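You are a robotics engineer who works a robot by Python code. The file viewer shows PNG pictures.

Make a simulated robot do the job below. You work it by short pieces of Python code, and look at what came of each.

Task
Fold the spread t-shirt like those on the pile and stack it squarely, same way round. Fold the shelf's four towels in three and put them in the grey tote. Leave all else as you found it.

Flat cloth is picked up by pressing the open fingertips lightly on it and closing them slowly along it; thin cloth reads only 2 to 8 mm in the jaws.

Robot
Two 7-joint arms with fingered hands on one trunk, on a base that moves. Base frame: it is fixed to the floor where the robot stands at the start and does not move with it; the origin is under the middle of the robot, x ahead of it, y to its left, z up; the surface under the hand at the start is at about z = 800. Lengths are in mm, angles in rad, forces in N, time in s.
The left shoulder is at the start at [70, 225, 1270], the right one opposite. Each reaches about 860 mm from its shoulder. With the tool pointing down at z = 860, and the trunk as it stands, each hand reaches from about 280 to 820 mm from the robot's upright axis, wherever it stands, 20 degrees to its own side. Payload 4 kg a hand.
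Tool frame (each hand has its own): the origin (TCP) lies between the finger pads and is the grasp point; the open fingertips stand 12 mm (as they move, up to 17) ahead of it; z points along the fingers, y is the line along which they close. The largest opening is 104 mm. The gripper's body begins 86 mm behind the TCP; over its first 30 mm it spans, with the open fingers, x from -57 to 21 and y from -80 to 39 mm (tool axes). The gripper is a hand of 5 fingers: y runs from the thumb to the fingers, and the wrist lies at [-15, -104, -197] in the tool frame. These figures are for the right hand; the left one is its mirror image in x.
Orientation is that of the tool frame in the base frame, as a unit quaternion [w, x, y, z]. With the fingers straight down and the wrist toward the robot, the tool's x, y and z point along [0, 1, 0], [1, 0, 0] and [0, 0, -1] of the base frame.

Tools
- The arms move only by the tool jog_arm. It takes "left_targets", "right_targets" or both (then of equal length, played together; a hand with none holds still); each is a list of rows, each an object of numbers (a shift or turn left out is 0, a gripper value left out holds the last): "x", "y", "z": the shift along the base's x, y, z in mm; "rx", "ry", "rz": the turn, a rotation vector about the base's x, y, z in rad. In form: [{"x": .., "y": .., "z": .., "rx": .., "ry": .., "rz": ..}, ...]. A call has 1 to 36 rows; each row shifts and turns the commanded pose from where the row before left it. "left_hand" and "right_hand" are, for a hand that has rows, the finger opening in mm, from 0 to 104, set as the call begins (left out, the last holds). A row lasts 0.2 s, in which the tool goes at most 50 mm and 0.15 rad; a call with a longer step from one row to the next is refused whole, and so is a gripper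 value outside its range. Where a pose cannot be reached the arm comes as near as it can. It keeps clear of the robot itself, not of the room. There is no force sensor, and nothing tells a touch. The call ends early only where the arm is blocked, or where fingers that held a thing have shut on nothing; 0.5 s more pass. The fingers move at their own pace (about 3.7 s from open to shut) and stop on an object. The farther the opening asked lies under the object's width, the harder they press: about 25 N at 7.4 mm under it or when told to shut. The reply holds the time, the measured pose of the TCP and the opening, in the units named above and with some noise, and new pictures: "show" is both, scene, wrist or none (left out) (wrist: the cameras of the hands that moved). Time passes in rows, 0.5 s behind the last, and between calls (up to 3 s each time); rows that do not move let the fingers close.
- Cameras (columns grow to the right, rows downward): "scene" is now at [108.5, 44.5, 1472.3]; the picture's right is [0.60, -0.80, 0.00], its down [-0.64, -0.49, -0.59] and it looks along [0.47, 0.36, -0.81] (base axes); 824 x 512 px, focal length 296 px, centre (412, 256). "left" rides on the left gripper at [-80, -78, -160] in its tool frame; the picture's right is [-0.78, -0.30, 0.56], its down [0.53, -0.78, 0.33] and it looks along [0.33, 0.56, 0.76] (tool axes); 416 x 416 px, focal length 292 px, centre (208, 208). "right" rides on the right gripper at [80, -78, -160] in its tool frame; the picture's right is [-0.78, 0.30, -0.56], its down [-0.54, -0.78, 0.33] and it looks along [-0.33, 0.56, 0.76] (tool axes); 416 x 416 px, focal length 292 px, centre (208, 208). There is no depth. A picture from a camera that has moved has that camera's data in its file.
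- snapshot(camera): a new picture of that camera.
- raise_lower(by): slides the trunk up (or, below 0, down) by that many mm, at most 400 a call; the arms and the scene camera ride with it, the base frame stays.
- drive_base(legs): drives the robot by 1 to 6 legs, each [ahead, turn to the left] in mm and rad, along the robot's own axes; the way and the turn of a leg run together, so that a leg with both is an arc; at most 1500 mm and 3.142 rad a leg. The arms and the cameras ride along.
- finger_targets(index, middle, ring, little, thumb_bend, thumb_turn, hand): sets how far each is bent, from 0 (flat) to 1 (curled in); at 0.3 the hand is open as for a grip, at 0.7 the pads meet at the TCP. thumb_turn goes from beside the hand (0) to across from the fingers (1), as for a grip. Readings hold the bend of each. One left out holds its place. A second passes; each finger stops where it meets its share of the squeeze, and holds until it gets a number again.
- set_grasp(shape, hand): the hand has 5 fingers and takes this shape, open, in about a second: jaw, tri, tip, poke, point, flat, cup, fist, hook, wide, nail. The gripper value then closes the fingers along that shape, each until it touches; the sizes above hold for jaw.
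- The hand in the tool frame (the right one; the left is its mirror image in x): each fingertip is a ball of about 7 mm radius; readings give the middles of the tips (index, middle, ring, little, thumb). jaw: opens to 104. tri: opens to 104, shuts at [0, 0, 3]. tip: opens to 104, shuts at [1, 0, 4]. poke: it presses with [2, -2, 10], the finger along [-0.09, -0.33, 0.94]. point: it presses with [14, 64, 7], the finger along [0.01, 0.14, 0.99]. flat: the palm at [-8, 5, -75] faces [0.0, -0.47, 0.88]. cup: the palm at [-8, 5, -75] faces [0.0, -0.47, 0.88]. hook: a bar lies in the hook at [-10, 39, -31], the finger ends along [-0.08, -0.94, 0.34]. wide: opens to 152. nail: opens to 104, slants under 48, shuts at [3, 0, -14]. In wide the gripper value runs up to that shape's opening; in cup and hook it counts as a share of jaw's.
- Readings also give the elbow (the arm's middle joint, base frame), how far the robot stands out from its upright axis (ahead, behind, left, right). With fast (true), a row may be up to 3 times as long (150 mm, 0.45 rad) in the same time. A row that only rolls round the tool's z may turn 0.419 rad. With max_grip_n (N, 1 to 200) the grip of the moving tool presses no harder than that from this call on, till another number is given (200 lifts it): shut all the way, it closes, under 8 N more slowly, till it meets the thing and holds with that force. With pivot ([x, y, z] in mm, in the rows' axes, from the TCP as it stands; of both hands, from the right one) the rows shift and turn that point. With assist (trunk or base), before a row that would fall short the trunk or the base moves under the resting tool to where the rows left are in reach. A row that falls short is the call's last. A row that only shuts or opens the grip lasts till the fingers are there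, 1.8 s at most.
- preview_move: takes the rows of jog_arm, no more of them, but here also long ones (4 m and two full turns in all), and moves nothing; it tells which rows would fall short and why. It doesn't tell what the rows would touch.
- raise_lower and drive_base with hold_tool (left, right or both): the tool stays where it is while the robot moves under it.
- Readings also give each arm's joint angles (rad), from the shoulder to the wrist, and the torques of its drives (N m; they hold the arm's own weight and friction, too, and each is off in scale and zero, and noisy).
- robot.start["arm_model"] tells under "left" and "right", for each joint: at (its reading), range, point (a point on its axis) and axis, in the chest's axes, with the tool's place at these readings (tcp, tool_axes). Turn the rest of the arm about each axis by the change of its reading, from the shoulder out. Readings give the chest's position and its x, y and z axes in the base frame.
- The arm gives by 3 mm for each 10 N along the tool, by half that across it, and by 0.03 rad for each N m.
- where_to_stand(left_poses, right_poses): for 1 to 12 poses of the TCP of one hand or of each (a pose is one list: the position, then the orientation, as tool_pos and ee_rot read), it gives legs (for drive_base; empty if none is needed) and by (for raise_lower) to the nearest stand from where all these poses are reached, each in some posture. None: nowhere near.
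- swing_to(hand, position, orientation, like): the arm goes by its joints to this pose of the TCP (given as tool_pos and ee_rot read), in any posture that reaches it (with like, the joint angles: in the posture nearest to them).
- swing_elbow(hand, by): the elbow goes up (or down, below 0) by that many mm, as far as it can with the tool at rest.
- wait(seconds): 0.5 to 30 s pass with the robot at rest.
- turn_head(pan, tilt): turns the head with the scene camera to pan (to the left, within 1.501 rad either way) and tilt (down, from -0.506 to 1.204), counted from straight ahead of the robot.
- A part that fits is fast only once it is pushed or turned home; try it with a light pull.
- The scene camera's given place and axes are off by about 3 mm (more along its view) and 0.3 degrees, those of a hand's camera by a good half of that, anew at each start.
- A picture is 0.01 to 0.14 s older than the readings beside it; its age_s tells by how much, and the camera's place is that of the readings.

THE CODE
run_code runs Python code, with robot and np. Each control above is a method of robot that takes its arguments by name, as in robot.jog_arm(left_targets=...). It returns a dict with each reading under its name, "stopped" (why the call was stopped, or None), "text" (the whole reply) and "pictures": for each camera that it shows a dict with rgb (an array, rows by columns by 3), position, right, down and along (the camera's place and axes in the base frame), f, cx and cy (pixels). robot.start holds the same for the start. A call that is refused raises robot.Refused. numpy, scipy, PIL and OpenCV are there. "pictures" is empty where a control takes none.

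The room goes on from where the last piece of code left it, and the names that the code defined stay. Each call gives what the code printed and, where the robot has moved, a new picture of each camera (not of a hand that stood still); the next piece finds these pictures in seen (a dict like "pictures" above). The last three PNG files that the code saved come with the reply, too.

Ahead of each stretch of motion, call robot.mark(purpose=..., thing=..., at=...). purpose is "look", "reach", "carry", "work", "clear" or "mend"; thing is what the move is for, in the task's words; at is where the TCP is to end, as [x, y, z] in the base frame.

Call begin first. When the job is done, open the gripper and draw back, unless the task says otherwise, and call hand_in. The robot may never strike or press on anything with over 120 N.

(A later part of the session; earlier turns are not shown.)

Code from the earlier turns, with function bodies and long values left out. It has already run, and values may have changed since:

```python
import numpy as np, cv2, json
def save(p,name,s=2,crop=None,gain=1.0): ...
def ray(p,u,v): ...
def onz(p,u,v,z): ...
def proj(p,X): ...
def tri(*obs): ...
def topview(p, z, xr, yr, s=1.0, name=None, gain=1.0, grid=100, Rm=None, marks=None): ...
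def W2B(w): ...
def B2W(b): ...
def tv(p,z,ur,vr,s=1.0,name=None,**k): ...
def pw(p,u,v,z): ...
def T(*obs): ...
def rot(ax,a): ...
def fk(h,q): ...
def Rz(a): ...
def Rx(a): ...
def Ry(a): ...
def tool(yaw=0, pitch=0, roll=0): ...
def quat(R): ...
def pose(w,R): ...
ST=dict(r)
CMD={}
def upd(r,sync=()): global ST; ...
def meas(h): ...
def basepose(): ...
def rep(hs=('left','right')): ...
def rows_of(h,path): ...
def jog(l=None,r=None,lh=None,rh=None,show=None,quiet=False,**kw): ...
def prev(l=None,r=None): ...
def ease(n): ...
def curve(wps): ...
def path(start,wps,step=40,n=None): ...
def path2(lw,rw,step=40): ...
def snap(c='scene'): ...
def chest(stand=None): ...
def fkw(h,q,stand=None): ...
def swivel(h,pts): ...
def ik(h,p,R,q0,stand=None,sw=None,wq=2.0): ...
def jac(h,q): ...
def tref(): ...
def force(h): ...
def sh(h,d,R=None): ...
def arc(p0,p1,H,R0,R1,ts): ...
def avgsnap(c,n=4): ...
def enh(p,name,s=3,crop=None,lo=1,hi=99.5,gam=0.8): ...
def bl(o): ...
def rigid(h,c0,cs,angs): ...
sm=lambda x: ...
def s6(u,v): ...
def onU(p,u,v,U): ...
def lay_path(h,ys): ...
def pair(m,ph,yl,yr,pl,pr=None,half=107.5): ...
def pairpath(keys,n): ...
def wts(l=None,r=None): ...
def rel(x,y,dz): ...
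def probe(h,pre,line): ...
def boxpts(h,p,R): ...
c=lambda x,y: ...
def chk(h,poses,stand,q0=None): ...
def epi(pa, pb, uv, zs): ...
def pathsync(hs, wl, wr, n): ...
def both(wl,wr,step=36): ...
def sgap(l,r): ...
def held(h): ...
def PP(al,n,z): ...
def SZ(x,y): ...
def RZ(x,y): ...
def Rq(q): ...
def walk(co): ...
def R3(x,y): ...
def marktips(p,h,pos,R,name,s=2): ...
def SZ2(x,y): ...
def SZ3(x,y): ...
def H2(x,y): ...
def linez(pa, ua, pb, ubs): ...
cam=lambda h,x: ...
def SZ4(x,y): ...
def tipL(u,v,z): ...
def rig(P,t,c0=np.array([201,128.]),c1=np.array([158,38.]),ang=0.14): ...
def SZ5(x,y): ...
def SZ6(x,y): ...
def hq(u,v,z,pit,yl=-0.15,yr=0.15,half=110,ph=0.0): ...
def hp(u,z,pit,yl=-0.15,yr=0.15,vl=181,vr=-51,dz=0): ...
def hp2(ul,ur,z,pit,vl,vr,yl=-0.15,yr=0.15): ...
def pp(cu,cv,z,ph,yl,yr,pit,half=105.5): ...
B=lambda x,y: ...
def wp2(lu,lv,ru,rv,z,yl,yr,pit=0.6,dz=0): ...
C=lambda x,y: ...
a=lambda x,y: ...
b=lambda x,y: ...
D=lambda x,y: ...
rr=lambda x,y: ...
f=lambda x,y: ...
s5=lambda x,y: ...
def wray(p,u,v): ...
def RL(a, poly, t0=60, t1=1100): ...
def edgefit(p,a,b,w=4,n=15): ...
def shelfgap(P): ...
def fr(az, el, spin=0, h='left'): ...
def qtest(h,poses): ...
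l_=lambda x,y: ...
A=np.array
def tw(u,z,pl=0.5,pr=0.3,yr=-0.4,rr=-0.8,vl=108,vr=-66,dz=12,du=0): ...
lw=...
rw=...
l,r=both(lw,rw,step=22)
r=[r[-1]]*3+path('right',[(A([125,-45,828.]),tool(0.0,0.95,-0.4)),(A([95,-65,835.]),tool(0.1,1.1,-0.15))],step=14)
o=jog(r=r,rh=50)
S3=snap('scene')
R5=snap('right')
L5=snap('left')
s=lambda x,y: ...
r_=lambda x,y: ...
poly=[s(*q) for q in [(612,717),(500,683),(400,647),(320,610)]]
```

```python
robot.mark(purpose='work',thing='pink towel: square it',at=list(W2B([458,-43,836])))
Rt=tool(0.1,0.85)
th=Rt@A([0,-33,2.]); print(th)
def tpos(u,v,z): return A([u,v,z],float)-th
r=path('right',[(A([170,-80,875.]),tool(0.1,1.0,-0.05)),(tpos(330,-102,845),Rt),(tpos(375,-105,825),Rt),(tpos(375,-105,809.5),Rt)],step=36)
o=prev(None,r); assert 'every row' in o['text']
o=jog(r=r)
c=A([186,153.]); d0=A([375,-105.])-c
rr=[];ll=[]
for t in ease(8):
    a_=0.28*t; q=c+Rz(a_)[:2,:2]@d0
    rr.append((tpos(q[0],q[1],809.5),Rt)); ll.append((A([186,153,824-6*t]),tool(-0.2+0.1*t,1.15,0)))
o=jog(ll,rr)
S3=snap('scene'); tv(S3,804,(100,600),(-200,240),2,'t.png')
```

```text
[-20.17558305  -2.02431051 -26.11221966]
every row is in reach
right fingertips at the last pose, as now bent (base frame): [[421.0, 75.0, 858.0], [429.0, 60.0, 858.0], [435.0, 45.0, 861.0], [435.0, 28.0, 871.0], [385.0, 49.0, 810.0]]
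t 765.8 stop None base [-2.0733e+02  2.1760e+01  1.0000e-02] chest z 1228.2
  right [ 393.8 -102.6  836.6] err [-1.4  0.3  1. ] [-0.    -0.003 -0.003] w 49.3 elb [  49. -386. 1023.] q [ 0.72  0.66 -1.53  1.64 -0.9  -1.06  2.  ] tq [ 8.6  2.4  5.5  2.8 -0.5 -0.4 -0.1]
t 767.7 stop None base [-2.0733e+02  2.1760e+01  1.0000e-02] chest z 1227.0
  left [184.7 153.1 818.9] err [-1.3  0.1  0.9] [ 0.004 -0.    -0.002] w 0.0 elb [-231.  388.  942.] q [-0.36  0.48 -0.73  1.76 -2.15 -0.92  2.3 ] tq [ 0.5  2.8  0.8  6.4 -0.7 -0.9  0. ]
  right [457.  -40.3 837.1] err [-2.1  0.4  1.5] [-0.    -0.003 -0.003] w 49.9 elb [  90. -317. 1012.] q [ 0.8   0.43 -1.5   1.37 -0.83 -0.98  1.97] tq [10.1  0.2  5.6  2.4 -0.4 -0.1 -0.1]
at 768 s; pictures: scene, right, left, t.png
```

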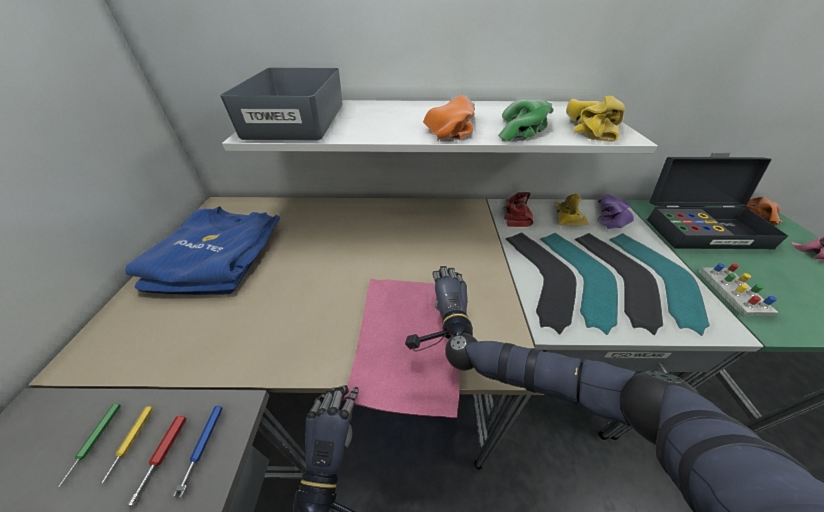

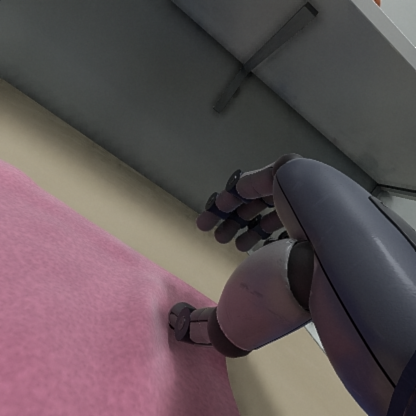

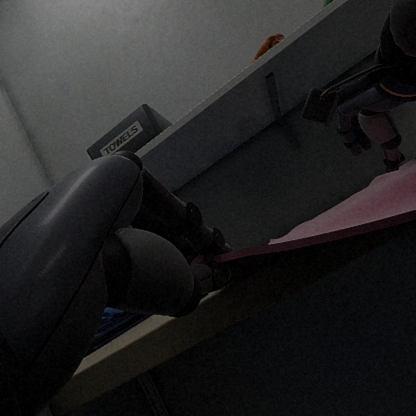

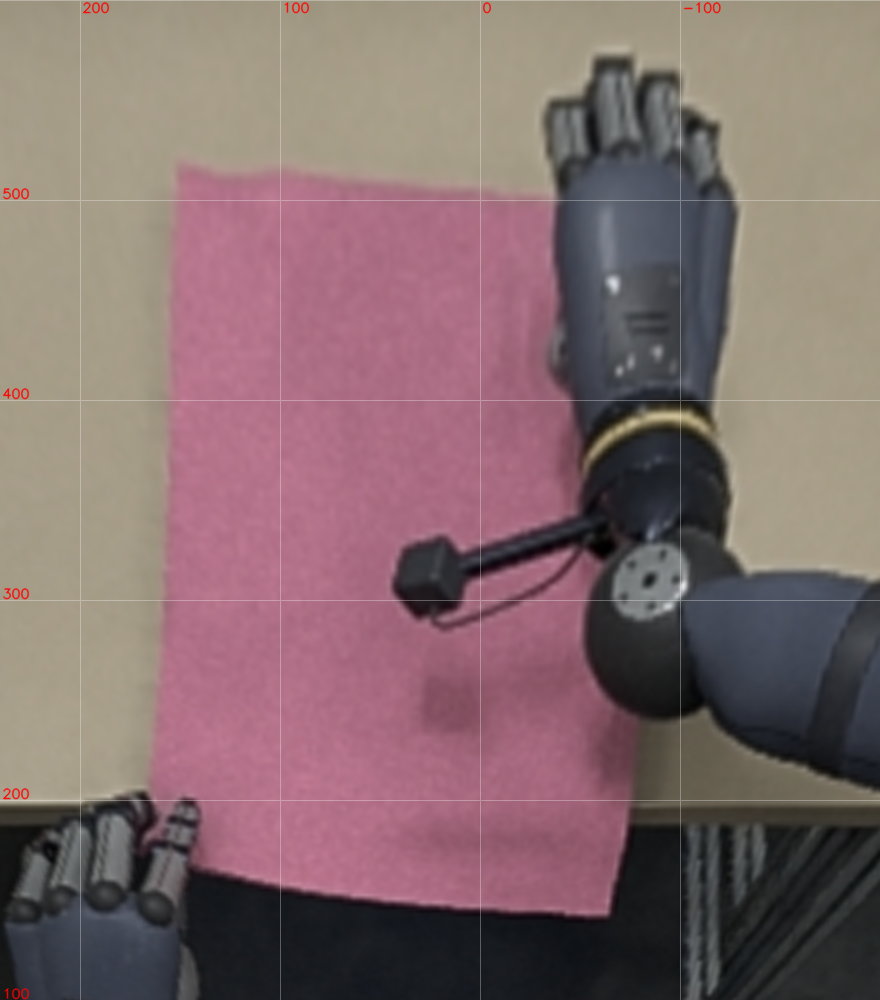

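```python
rr=[]
for a_ in (0.3,0.325,0.34):
    q=c+Rz(a_)[:2,:2]@d0; rr.append((tpos(q[0],q[1],809.5),Rt))
last=rr[-1][0]
o=jog(r=rr+[(last+[0,0,8],Rt)],quiet=True)
robot.mark(purpose='reach',thing='pink towel, near right corner',at=list(W2B([180,-58,800])))
RA=tool(0.2,1.2)
r=path('right',[(last+[-25,-3,30],Rt),(A([220,-55,875.]),tool(0.15,1.05)),(A([135,-62,845.]),tool(0.2,1.17)),(A([128,-64,806.]),RA)],step=38)
o=prev(None,r); assert 'every row' in o['text']
o=jog(r=r,rh=60)
S3=snap('scene'); tv(S3,804,(100,600),(-200,240),2,'t.png'); R5=snap('right'); save(R5,'r.png',2.5); L5=snap('left'); enh(L5,'l.png',2)
```

```text
every row is in reach
right fingertips at the last pose, as now bent (base frame): [[150.0, 4.0, 835.0], [160.0, -10.0, 835.0], [166.0, -25.0, 838.0], [167.0, -44.0, 844.0], [133.0, -14.0, 774.0]]
t 772.2 stop None base [-2.0733e+02  2.1760e+01  1.0000e-02] chest z 1227.2
  right [126.1 -63.1 806.7] err [-1.9  0.9  0.7] [ 0.001 -0.     0.002] w 58.9 elb [ -49. -374.  958.] q [ 0.31  0.61 -1.86  1.69 -1.66 -1.68  2.11] tq [ 4.1  2.7  2.6  3.9 -0.7 -0.5 -0.1]
at 772 s; pictures: scene, right, t.png, r.png, l.png
```

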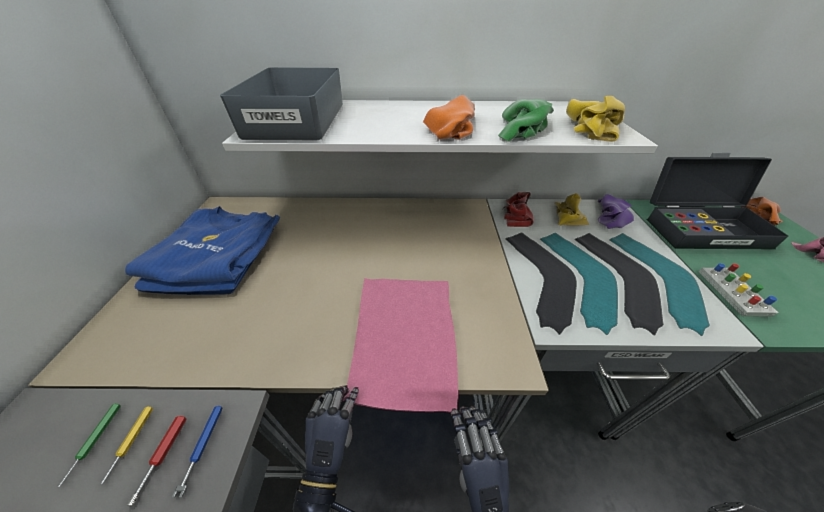

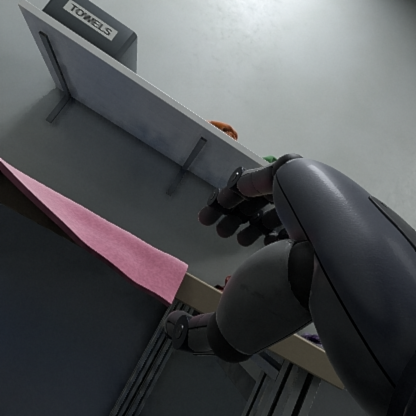

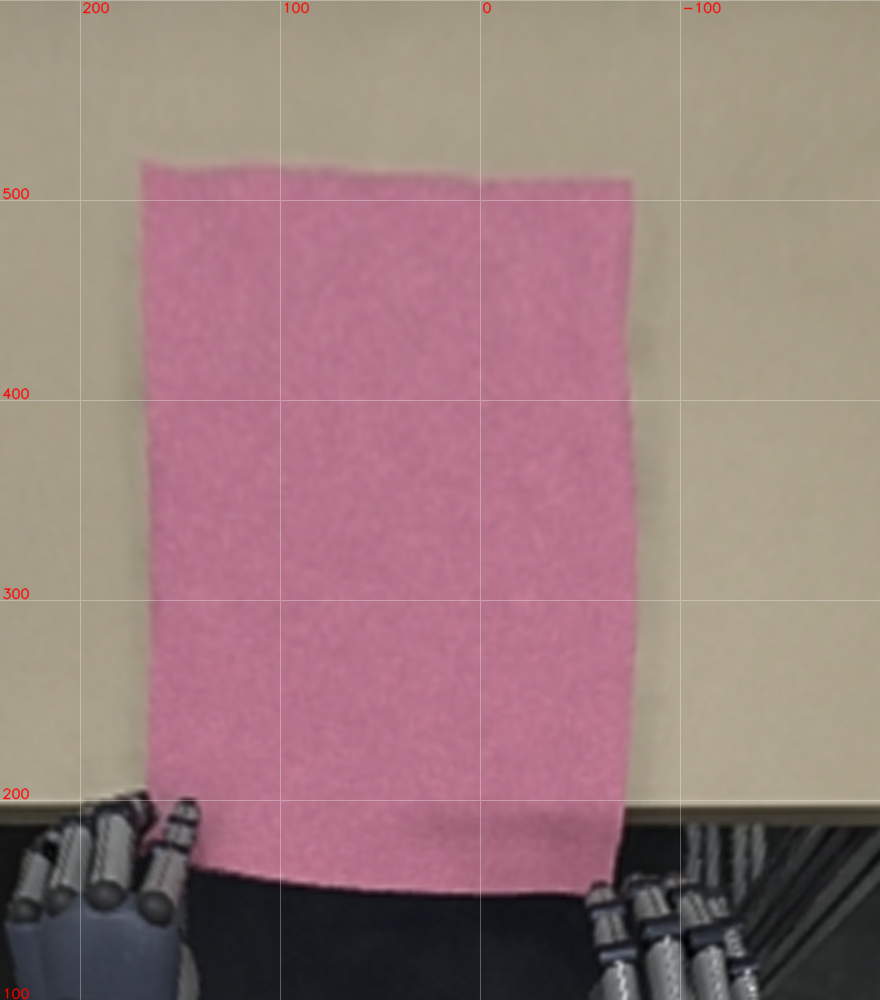

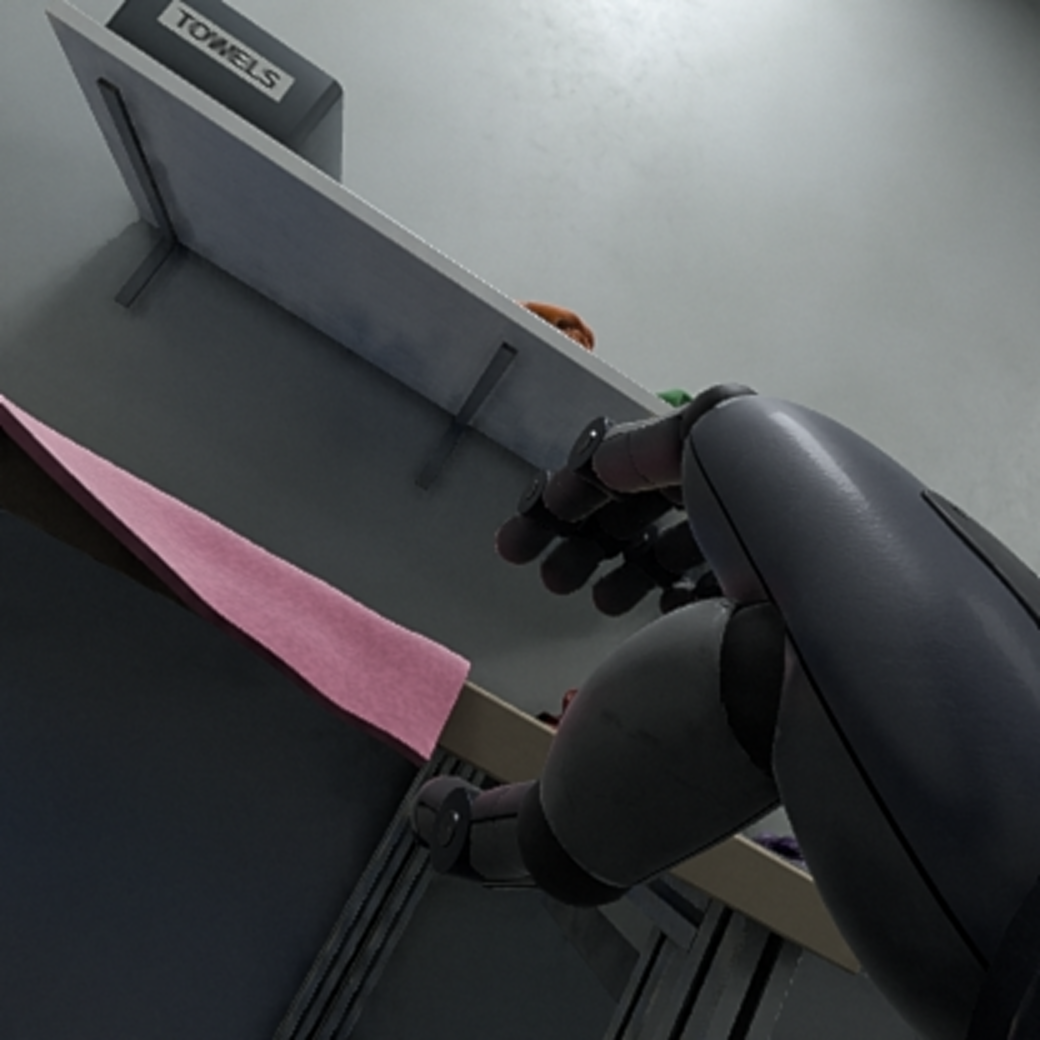

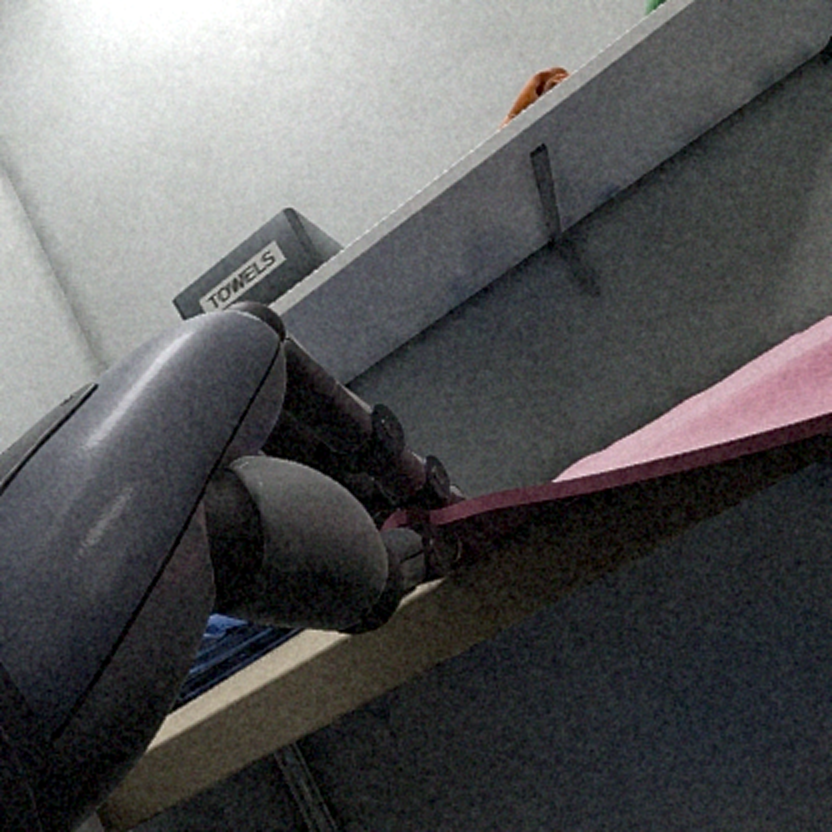

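```python
print(onU(R5,428/2.5,762/2.5,163))
r=path('right',[(A([140,-61,800.]),RA),(A([186,-56,798.]),RA)],step=18)
o=jog(r=r,quiet=True)
n=9
r=[(A([186-11*(i+1)/n,-56-1*(i+1)/n,798+6*(i+1)/n]),RA) for i in range(n)]
o=jog(r=r+[r[-1]],rh=0); print(np.round(ST['right_fingertips'])[[0,1,4]],held('right'))
R5=snap('right'); save(R5,'r.png',2.5)
```

```text
[163.  -66.1 771. ]
t 776.8 stop None base [-2.0733e+02  2.1760e+01  1.0000e-02] chest z 1227.2
  right [173.  -56.7 804.6] err [-2.   0.3  0.6] [-0.001  0.004  0.   ] w 0.0 elb [ -33. -368.  960.] q [ 0.37  0.59 -1.8   1.64 -1.6  -1.6   2.14] tq [ 5.   1.7  3.1  3.4 -0.7 -0.6 -0. ]
[[  6.   5.   5.]
 [-10.   2.   4.]
 [ -0. -14.   4.]] True
at 777 s; pictures: scene, right, r.png
```

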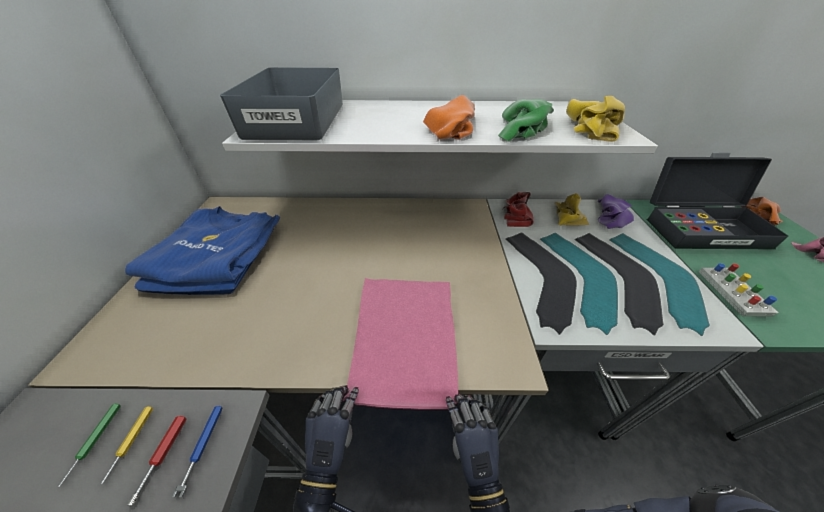

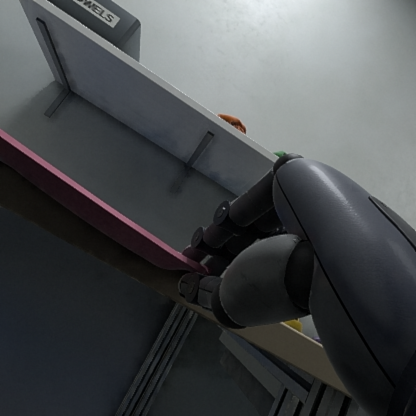

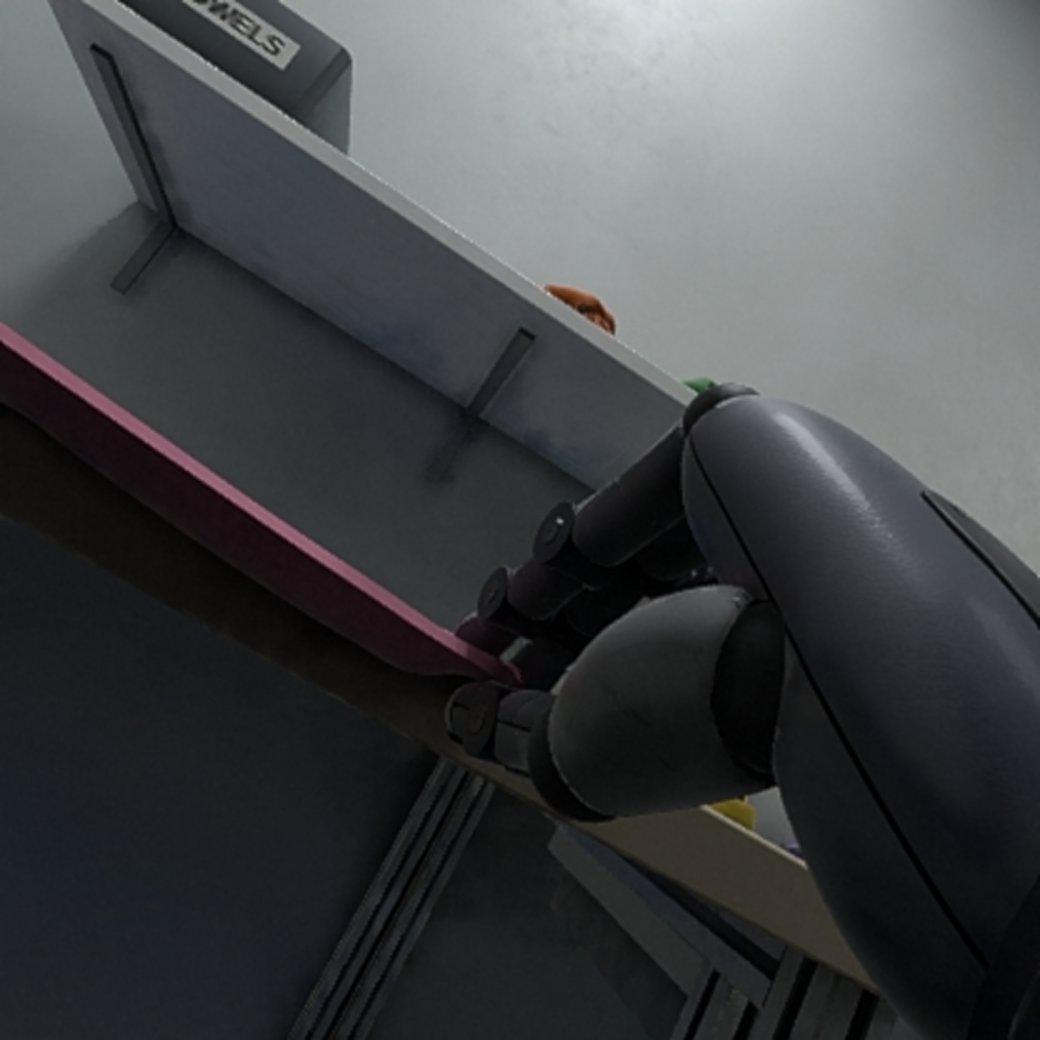

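```python
robot.mark(purpose='work',thing='pink towel: first third',at=list(W2B([358,48,828])))
def fw(u,z,pit,y=0.25,vl=153,vr=-57,dl=3,dr=-3): return (A([u+dl,vl,z],float),tool(-y,pit)),(A([u+dr,vr,z],float),tool(y,pit))
W=[fw(183,838,1.08,0.16,dl=4,dr=-5),fw(205,878,0.85,0.2),fw(250,902,0.55,0.25),fw(305,893,0.25,0.28),fw(342,860,0.05,0.3),fw(356,830,-0.05,0.3)]
l,r=both([w[0] for w in W],[w[1] for w in W],step=30)
print(len(l),[round(np.linalg.norm(cam('left',a)-cam('right',b))) for a,b in zip(l,r)])
o=prev(l,r); assert 'every row' in o['text']
o=jog(l,r); print(held('left'),held('right'))
S3=snap('scene'); tv(S3,808,(150,600),(-200,280),2,'t.png'); R5=snap('right'); save(R5,'r.png',2); L5=snap('left'); enh(L5,'l.png',2)
```

```text
12 [108, 110, 117, 122, 126, 129, 127, 123, 118, 110, 102, 99]
every row is in reach
left fingertips at the last pose, as now bent (base frame): [[274.0, 273.0, 826.0], [269.0, 293.0, 828.0], [268.0, 307.0, 831.0], [269.0, 323.0, 842.0], [263.0, 280.0, 828.0]]
right fingertips at the last pose, as now bent (base frame): [[345.0, 91.0, 827.0], [355.0, 77.0, 825.0], [365.0, 64.0, 830.0], [377.0, 54.0, 843.0], [336.0, 76.0, 828.0]]
t 779.9 stop None base [-2.0733e+02  2.1760e+01  1.0000e-02] chest z 1227.2
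  left [358.1 153.  830.2] err [-0.9  0.   0.2] [-0.003  0.004  0.003] w 0.0 elb [ 39. 395. 989.] q [ 0.59  0.5  -0.8   1.68  0.5  -1.22  0.48] tq [12.3  2.7  5.   5.3 -0.4  0.6  0. ]
  right [351.2 -56.3 831.4] err [-1.8  0.7  1.4] [ 0.006 -0.005  0.003] w 0.0 elb [ 119. -368. 1093.] q [ 1.08  0.6  -1.52  1.7   0.63 -1.03  1.02] tq [11.2  1.4  7.3  2.4 -0.5  0.3 -0. ]
True True
at 780 s; pictures: scene, right, left, t.png, r.png, l.png
```

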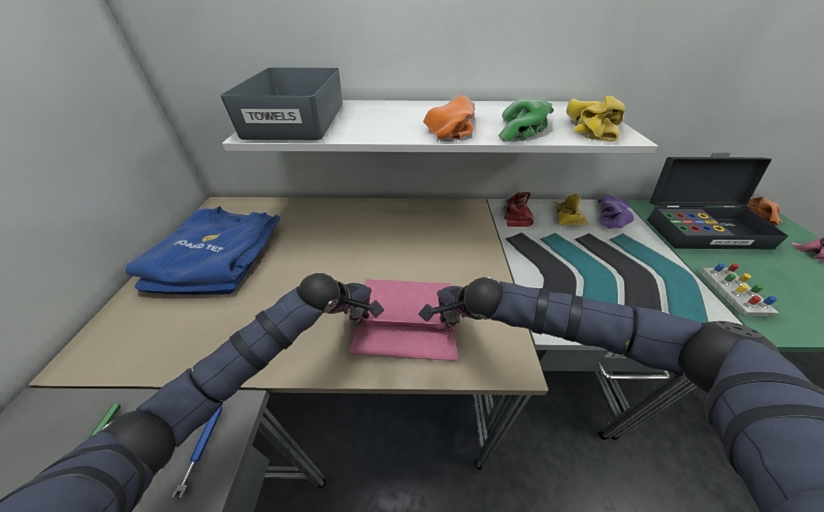

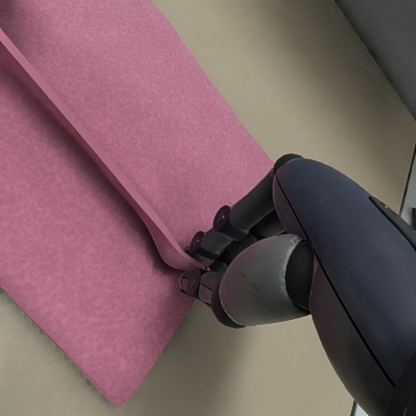

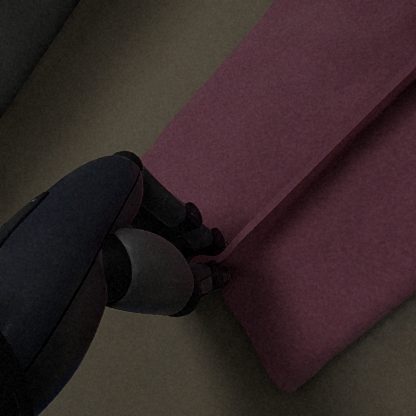

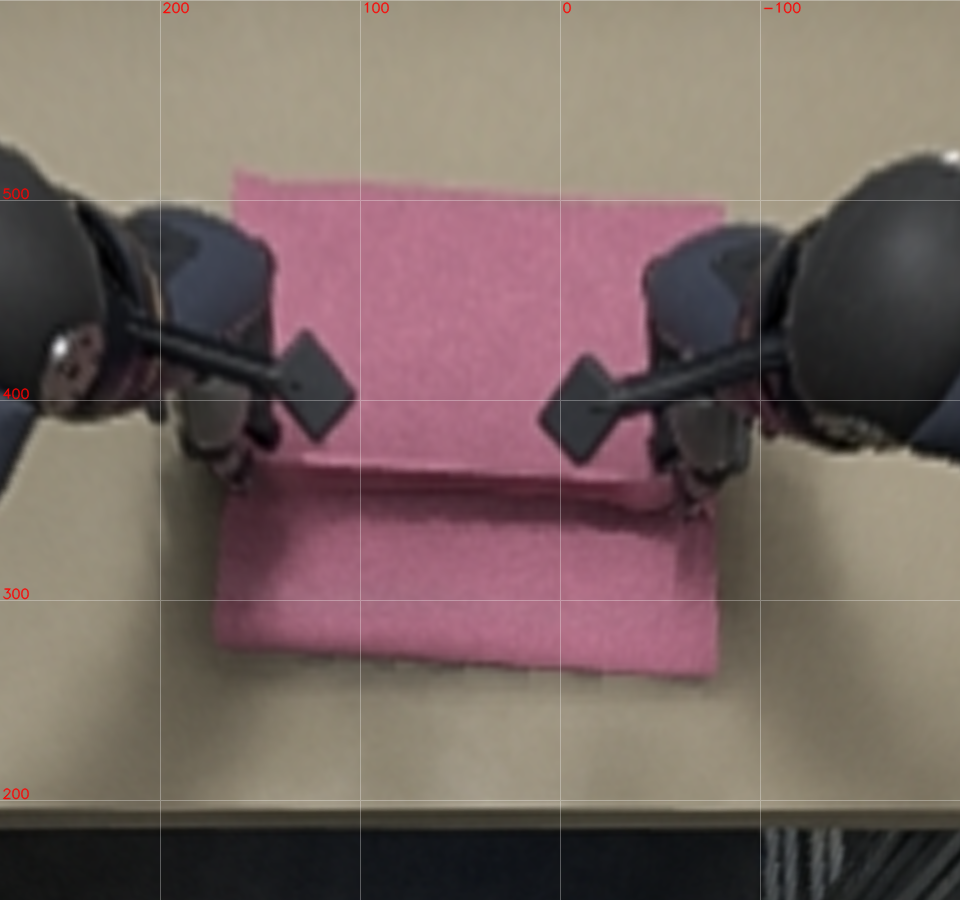

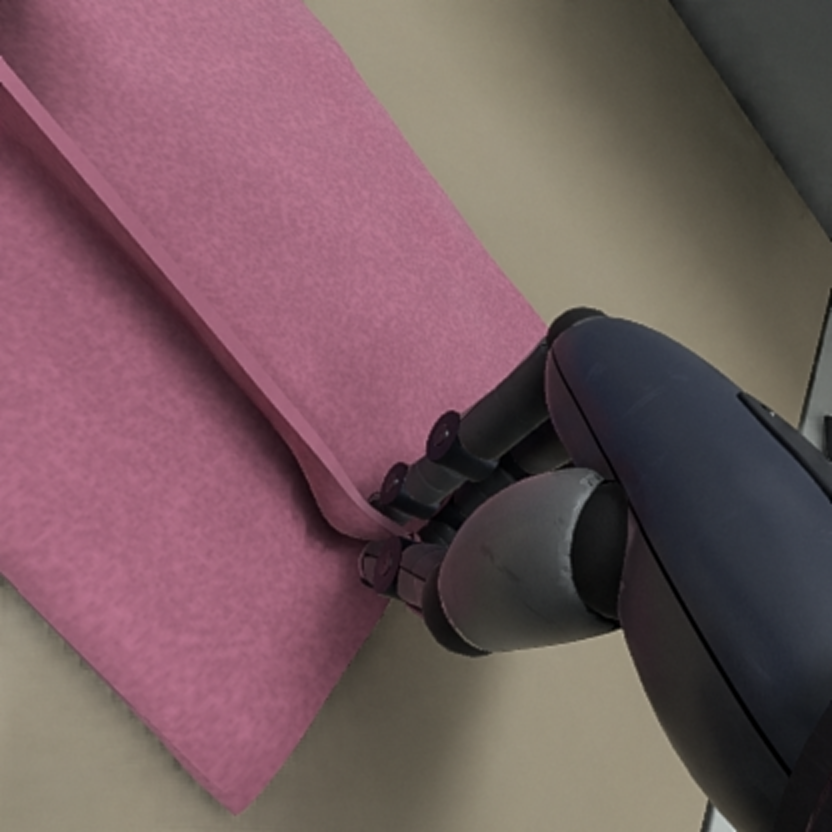

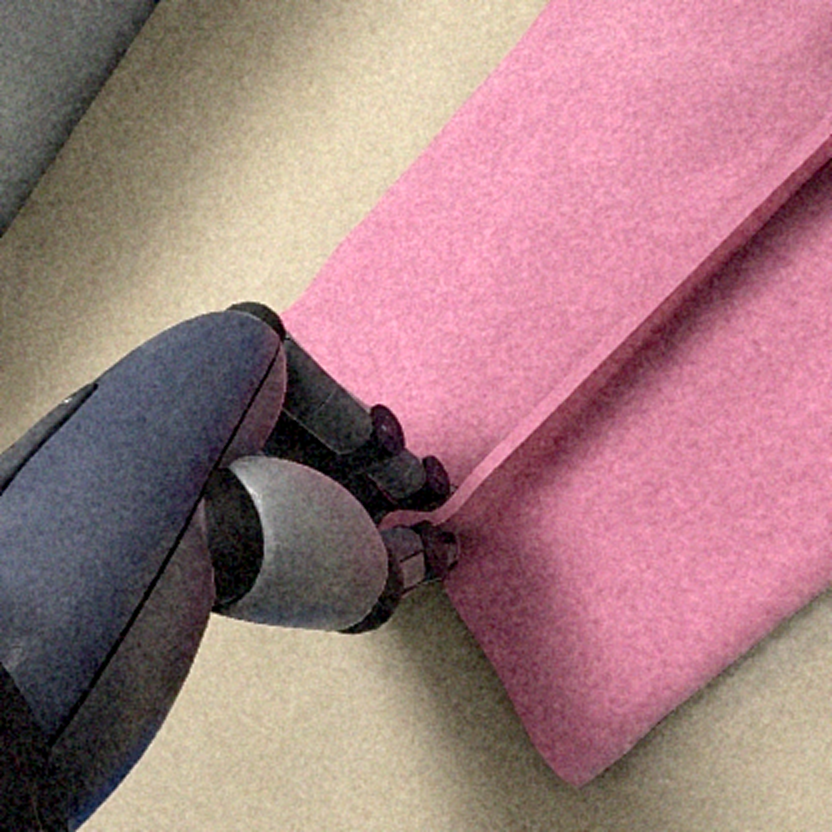

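```python
for h in ('left','right'): CMD[h]=meas(h)
robot.mark(purpose='reach',thing='pink towel, far corners',at=list(W2B([488,40,812])))
W=[fw(357,828,-0.05,0.3),fw(359,827,-0.05,0.3),fw(362,828,-0.05,0.3),fw(367,832,-0.05,0.3),fw(374,842,-0.04,0.29)]
l=[w[0] for w in W]; r=[w[1] for w in W]
sv=dict(CMD); CMD['left'],CMD['right']=l[-1],r[-1]
l2,r2=both([(A([420,150,865.]),tool(-0.28,0.0)),(A([488,149,850.]),tool(-0.275,0))],[(A([410,-60,865.]),tool(0.22,0.0)),(A([475,-64,850.]),tool(0.165,0))],step=28); CMD.update(sv)
o=prev(l+l2,r+r2); assert 'every row' in o['text']
o=jog(l+l2,r+r2,lh=26,rh=26)
S3=snap('scene'); tv(S3,804,(150,600),(-200,280),2,'t.png'); R5=snap('right'); tv(R5,804,(400,560),(-140,20),4,'r.png'); L5=avgsnap('left',2); tv(L5,804,(410,570),(60,220),4,'l.png',gain=2.2)
```

```text
every row is in reach
left fingertips at the last pose, as now bent (base frame): [[396.0, 320.0, 846.0], [390.0, 340.0, 846.0], [389.0, 354.0, 850.0], [389.0, 370.0, 863.0], [385.0, 328.0, 847.0]]
right fingertips at the last pose, as now bent (base frame): [[462.0, 133.0, 846.0], [468.0, 114.0, 846.0], [477.0, 101.0, 850.0], [487.0, 90.0, 862.0], [454.0, 119.0, 847.0]]
t 782.8 stop None base [-2.0733e+02  2.1760e+01  1.0000e-02] chest z 1227.3
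  left [488.2 148.9 850.1] err [ 0.2 -0.1  0.1] [ 0.003 -0.005 -0.008] w 27.8 elb [ 113.  331. 1028.] q [ 0.86  0.29 -0.78  1.14  0.57 -1.04  0.26] tq [16.6  1.   4.2  5.8 -0.3  0.8  0. ]
  right [474.8 -64.5 849.5] err [-0.2 -0.5 -0.5] [-0.007  0.005 -0.002] w 27.5 elb [ 156. -308. 1105.] q [ 1.16  0.4  -1.45  1.21  0.75 -0.94  0.86] tq [14.1 -0.3  7.4  1.4 -0.4  0.6 -0.1]
at 783 s; pictures: scene, right, left, t.png, r.png, l.png
```

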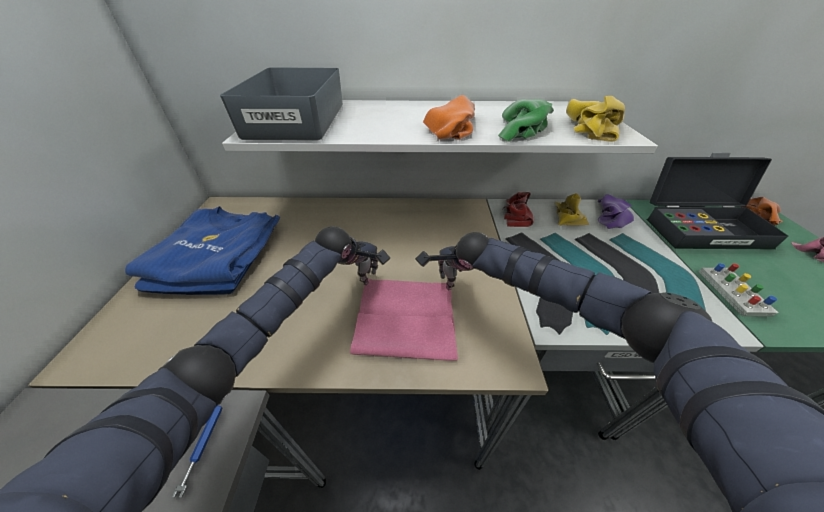

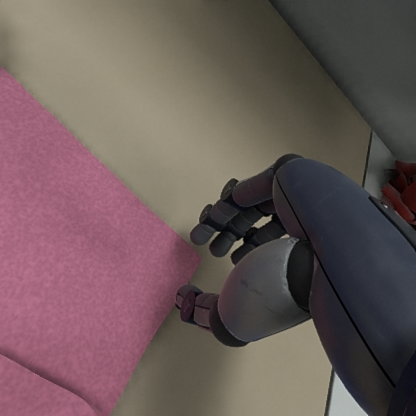

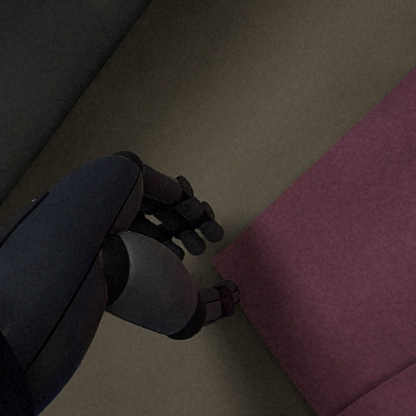

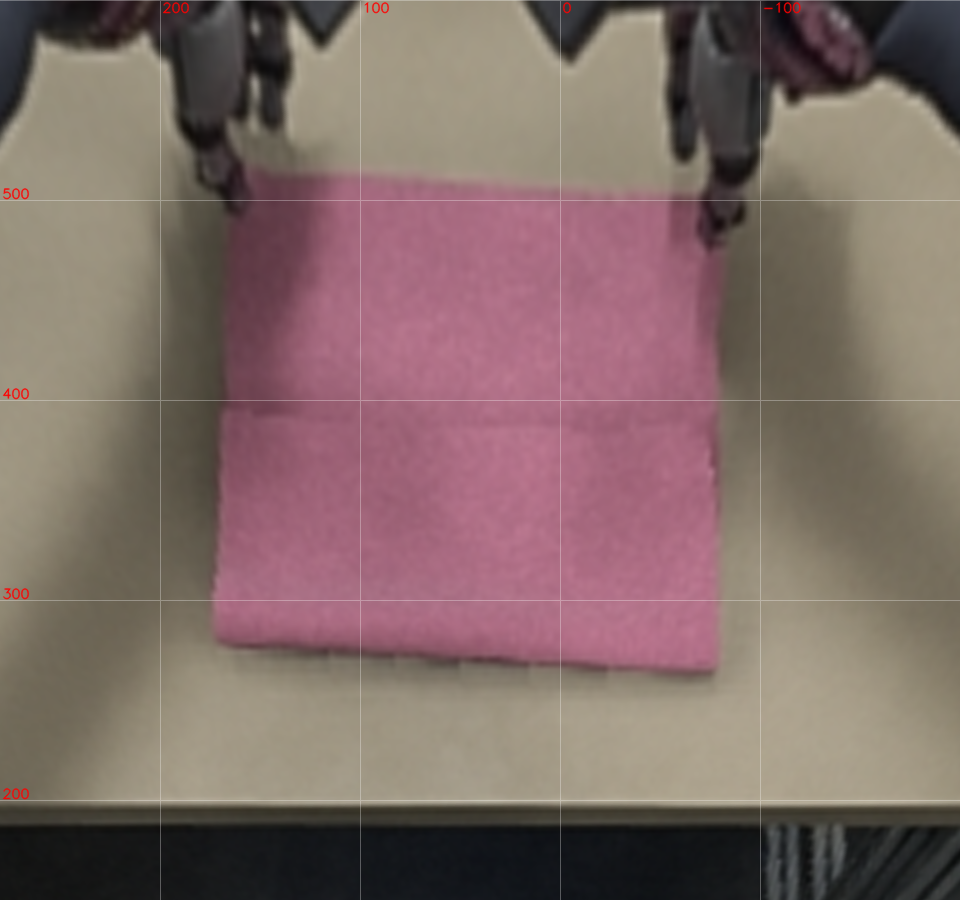

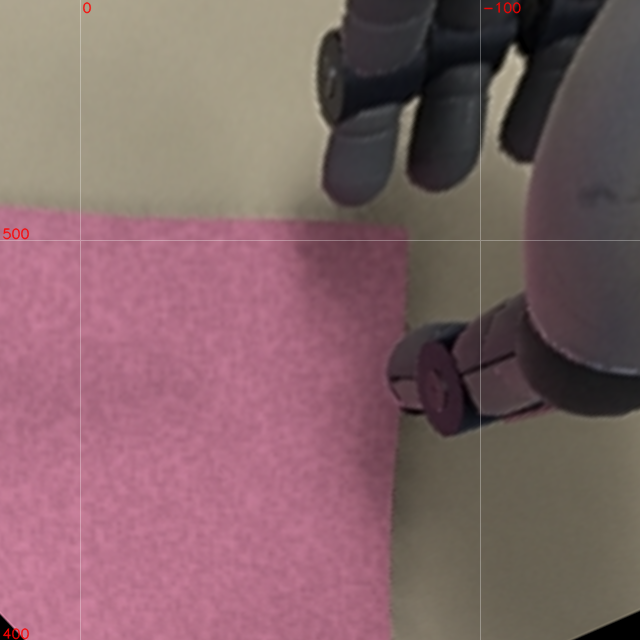

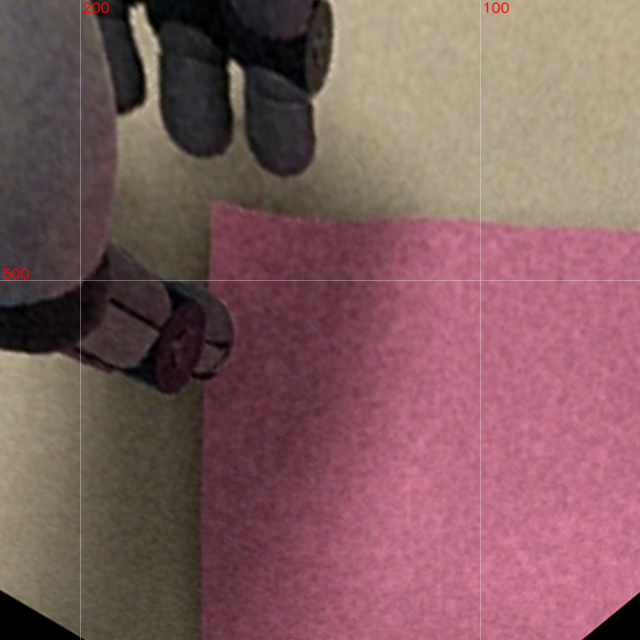

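```python
RLf,RRf=tool(-0.275,0),tool(0.165,0)
l,r=both([(A([497,150,826.]),RLf),(A([497,150,811.]),RLf)],[(A([487,-63,826.]),RRf),(A([487,-63,811.]),RRf)],step=14)
o=jog(l,r)
o=jog([l[-1]]*2,[r[-1]]*2,lh=0,rh=0)
for h in ('left','right'): print(np.round(ST[h+'_fingertips'])[[0,1,4]],held(h))
R5=snap('right'); save(R5,'r.png',5,(120,170,300,350)); L5=avgsnap('left',2); enh(L5,'l.png',5,(120,170,300,350))
```

```text
t 784.0 stop None base [-2.0733e+02  2.1760e+01  1.0000e-02] chest z 1227.0
  left [497.3 149.3 814.3] err [ 0.3 -0.7  3.3] [-0.    -0.009 -0.011] w 28.0 elb [ 116.  316. 1025.] q [ 0.85  0.24 -0.78  0.99  0.57 -0.93  0.2 ] tq [14.8  0.5  2.5  4.5 -0.2  0.3  0. ]
  right [486.8 -62.7 813.7] err [-0.2  0.3  2.7] [-0.004 -0.001  0.001] w 27.7 elb [ 157. -286. 1093.] q [ 1.13  0.33 -1.48  1.05  0.75 -0.83  0.83] tq [11.9  0.1  5.3  1.6 -0.2  0.3 -0. ]
t 786.9 stop None base [-2.0733e+02  2.1760e+01  1.0000e-02] chest z 1226.9
  left [496.7 148.2 815.1] err [-0.3 -1.8  4.1] [-0.002 -0.01  -0.011] w 0.0 elb [ 116.  316. 1024.] q [ 0.85  0.24 -0.78  0.99  0.57 -0.93  0.21] tq [14.3  1.7  3.   3.6 -0.4  0.4 -0.1]
  right [486.8 -61.4 815.4] err [-0.2  1.6  4.4] [-0.002 -0.001  0.001] w 0.0 elb [ 157. -286. 1093.] q [ 1.13  0.33 -1.48  1.06  0.75 -0.83  0.83] tq [11.7  1.6  4.1  0.8 -0.3 -0.3 -0.2]
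[[ -6.   4.   4.]
 [ 12.   0.   4.]
 [  1. -10.   2.]] True
[[  6.   4.   4.]
 [-13.   0.   4.]
 [  1.  -9.   4.]] True
at 787 s; pictures: scene, right, left, r.png, l.png
```

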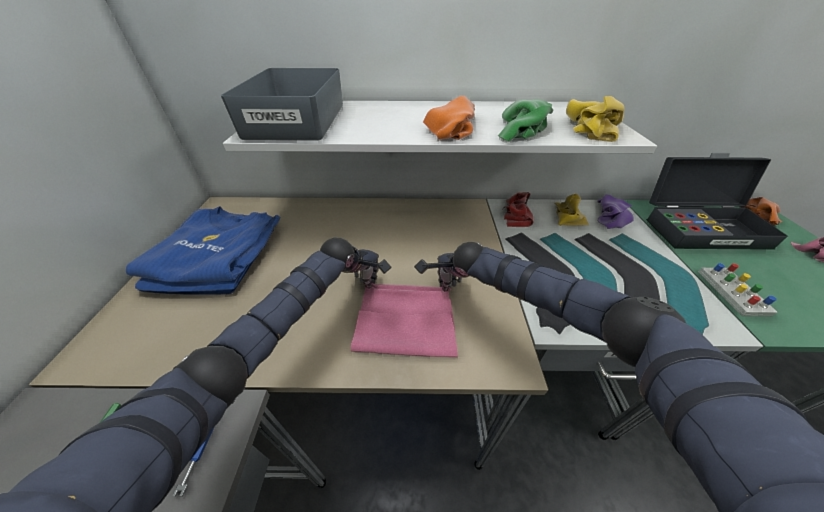

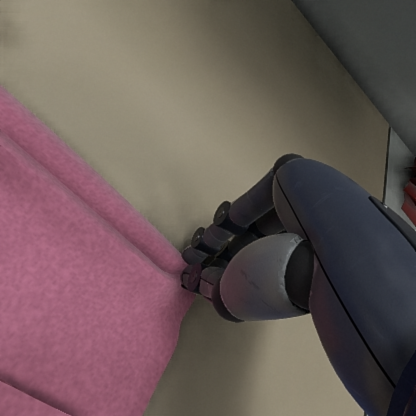

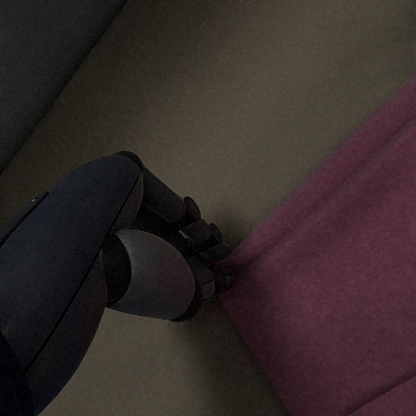

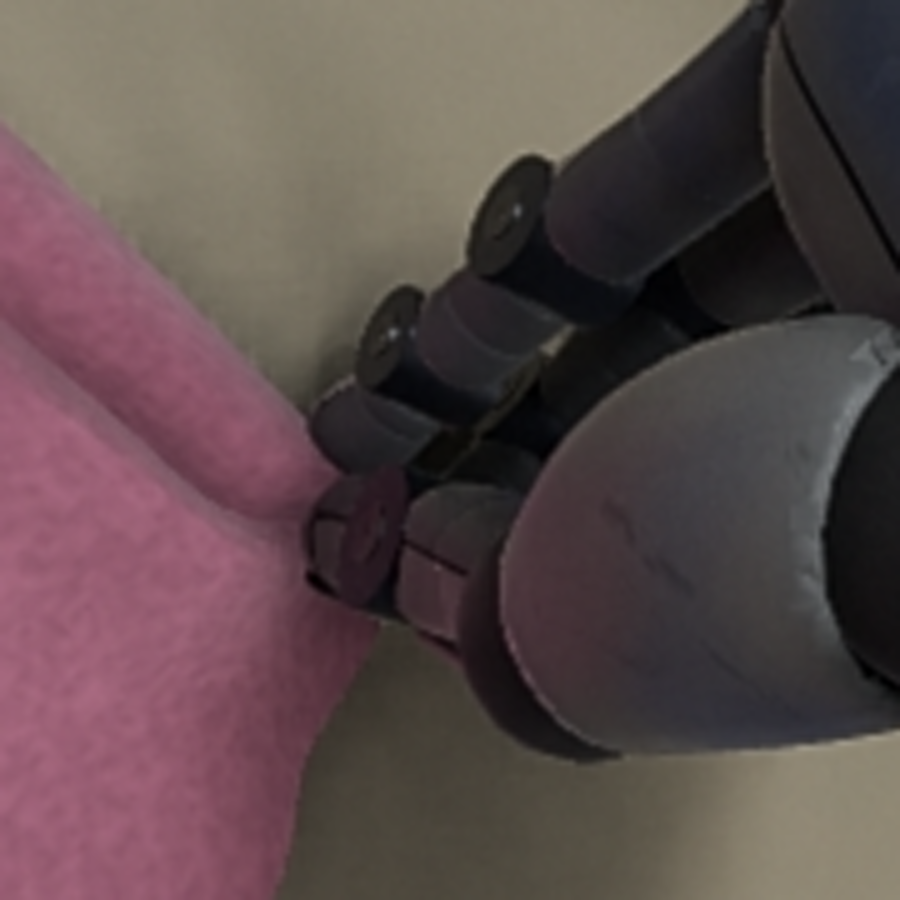

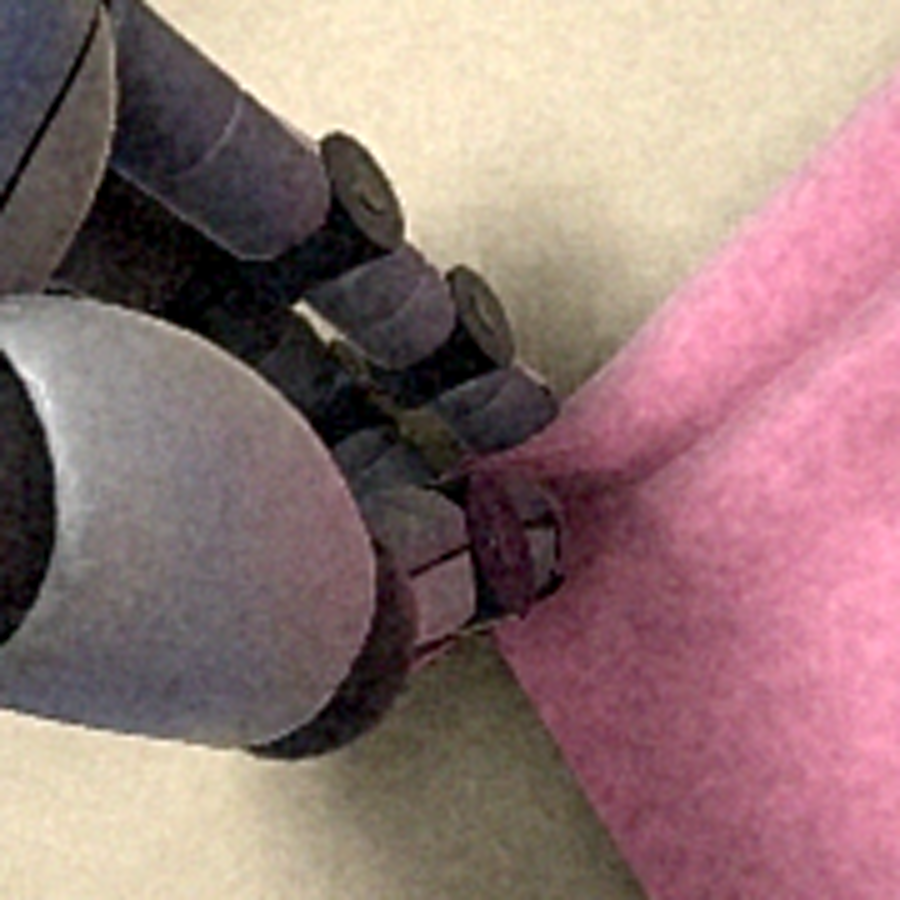

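```python
robot.mark(purpose='work',thing='pink towel: second third',at=list(W2B([340,44,840])))
def gw(u,z,pit,dl=4,dr=-4,vl=150,vr=-63): return (A([u+dl,vl,z],float),tool(-0.275,pit)),(A([u+dr,vr,z],float),tool(0.165,pit))
W=[gw(488,845,0.05,5,-5),gw(455,880,0.22,4,-4),gw(402,888,0.45,3,-3,152,-61),gw(360,865,0.68,2,-2,154,-60),gw(340,840,0.8,2,-2,155,-59)]
l,r=both([w[0] for w in W],[w[1] for w in W],step=24)
o=prev(l,r); assert 'every row' in o['text']
o=jog(l,r); print(held('left'),held('right'))
S3=snap('scene'); tv(S3,815,(150,600),(-200,280),2,'t.png'); R5=snap('right'); save(R5,'r.png',2); L5=snap('left'); enh(L5,'l.png',2)
```

```text
every row is in reach
left fingertips at the last pose, as now bent (base frame): [[261.0, 270.0, 841.0], [256.0, 289.0, 838.0], [252.0, 303.0, 841.0], [242.0, 317.0, 850.0], [250.0, 276.0, 831.0]]
right fingertips at the last pose, as now bent (base frame): [[336.0, 85.0, 840.0], [344.0, 67.0, 837.0], [350.0, 53.0, 839.0], [350.0, 37.0, 849.0], [331.0, 76.0, 832.0]]
t 789.8 stop None base [-2.0733e+02  2.1760e+01  1.0000e-02] chest z 1227.4
  left [341.8 154.9 840. ] err [-0.2 -0.1  0. ] [ 0.004 -0.007 -0.003] w 0.0 elb [-148.  348.  912.] q [-0.09  0.32 -0.37  1.81 -0.47 -0.2   0.74] tq [ 5.8  1.9  2.2  7.3 -0.2  0.8 -0.1]
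  right [337.8 -59.5 839.1] err [-0.2 -0.5 -0.9] [-0.002  0.004 -0.003] w 0.0 elb [  31. -384. 1006.] q [ 0.63  0.65 -1.5   1.81 -0.87 -1.1   1.83] tq [ 8.2  2.2  5.8  3.2 -0.9 -0.3 -0. ]
True True
at 790 s; pictures: scene, right, left, t.png, r.png, l.png
```

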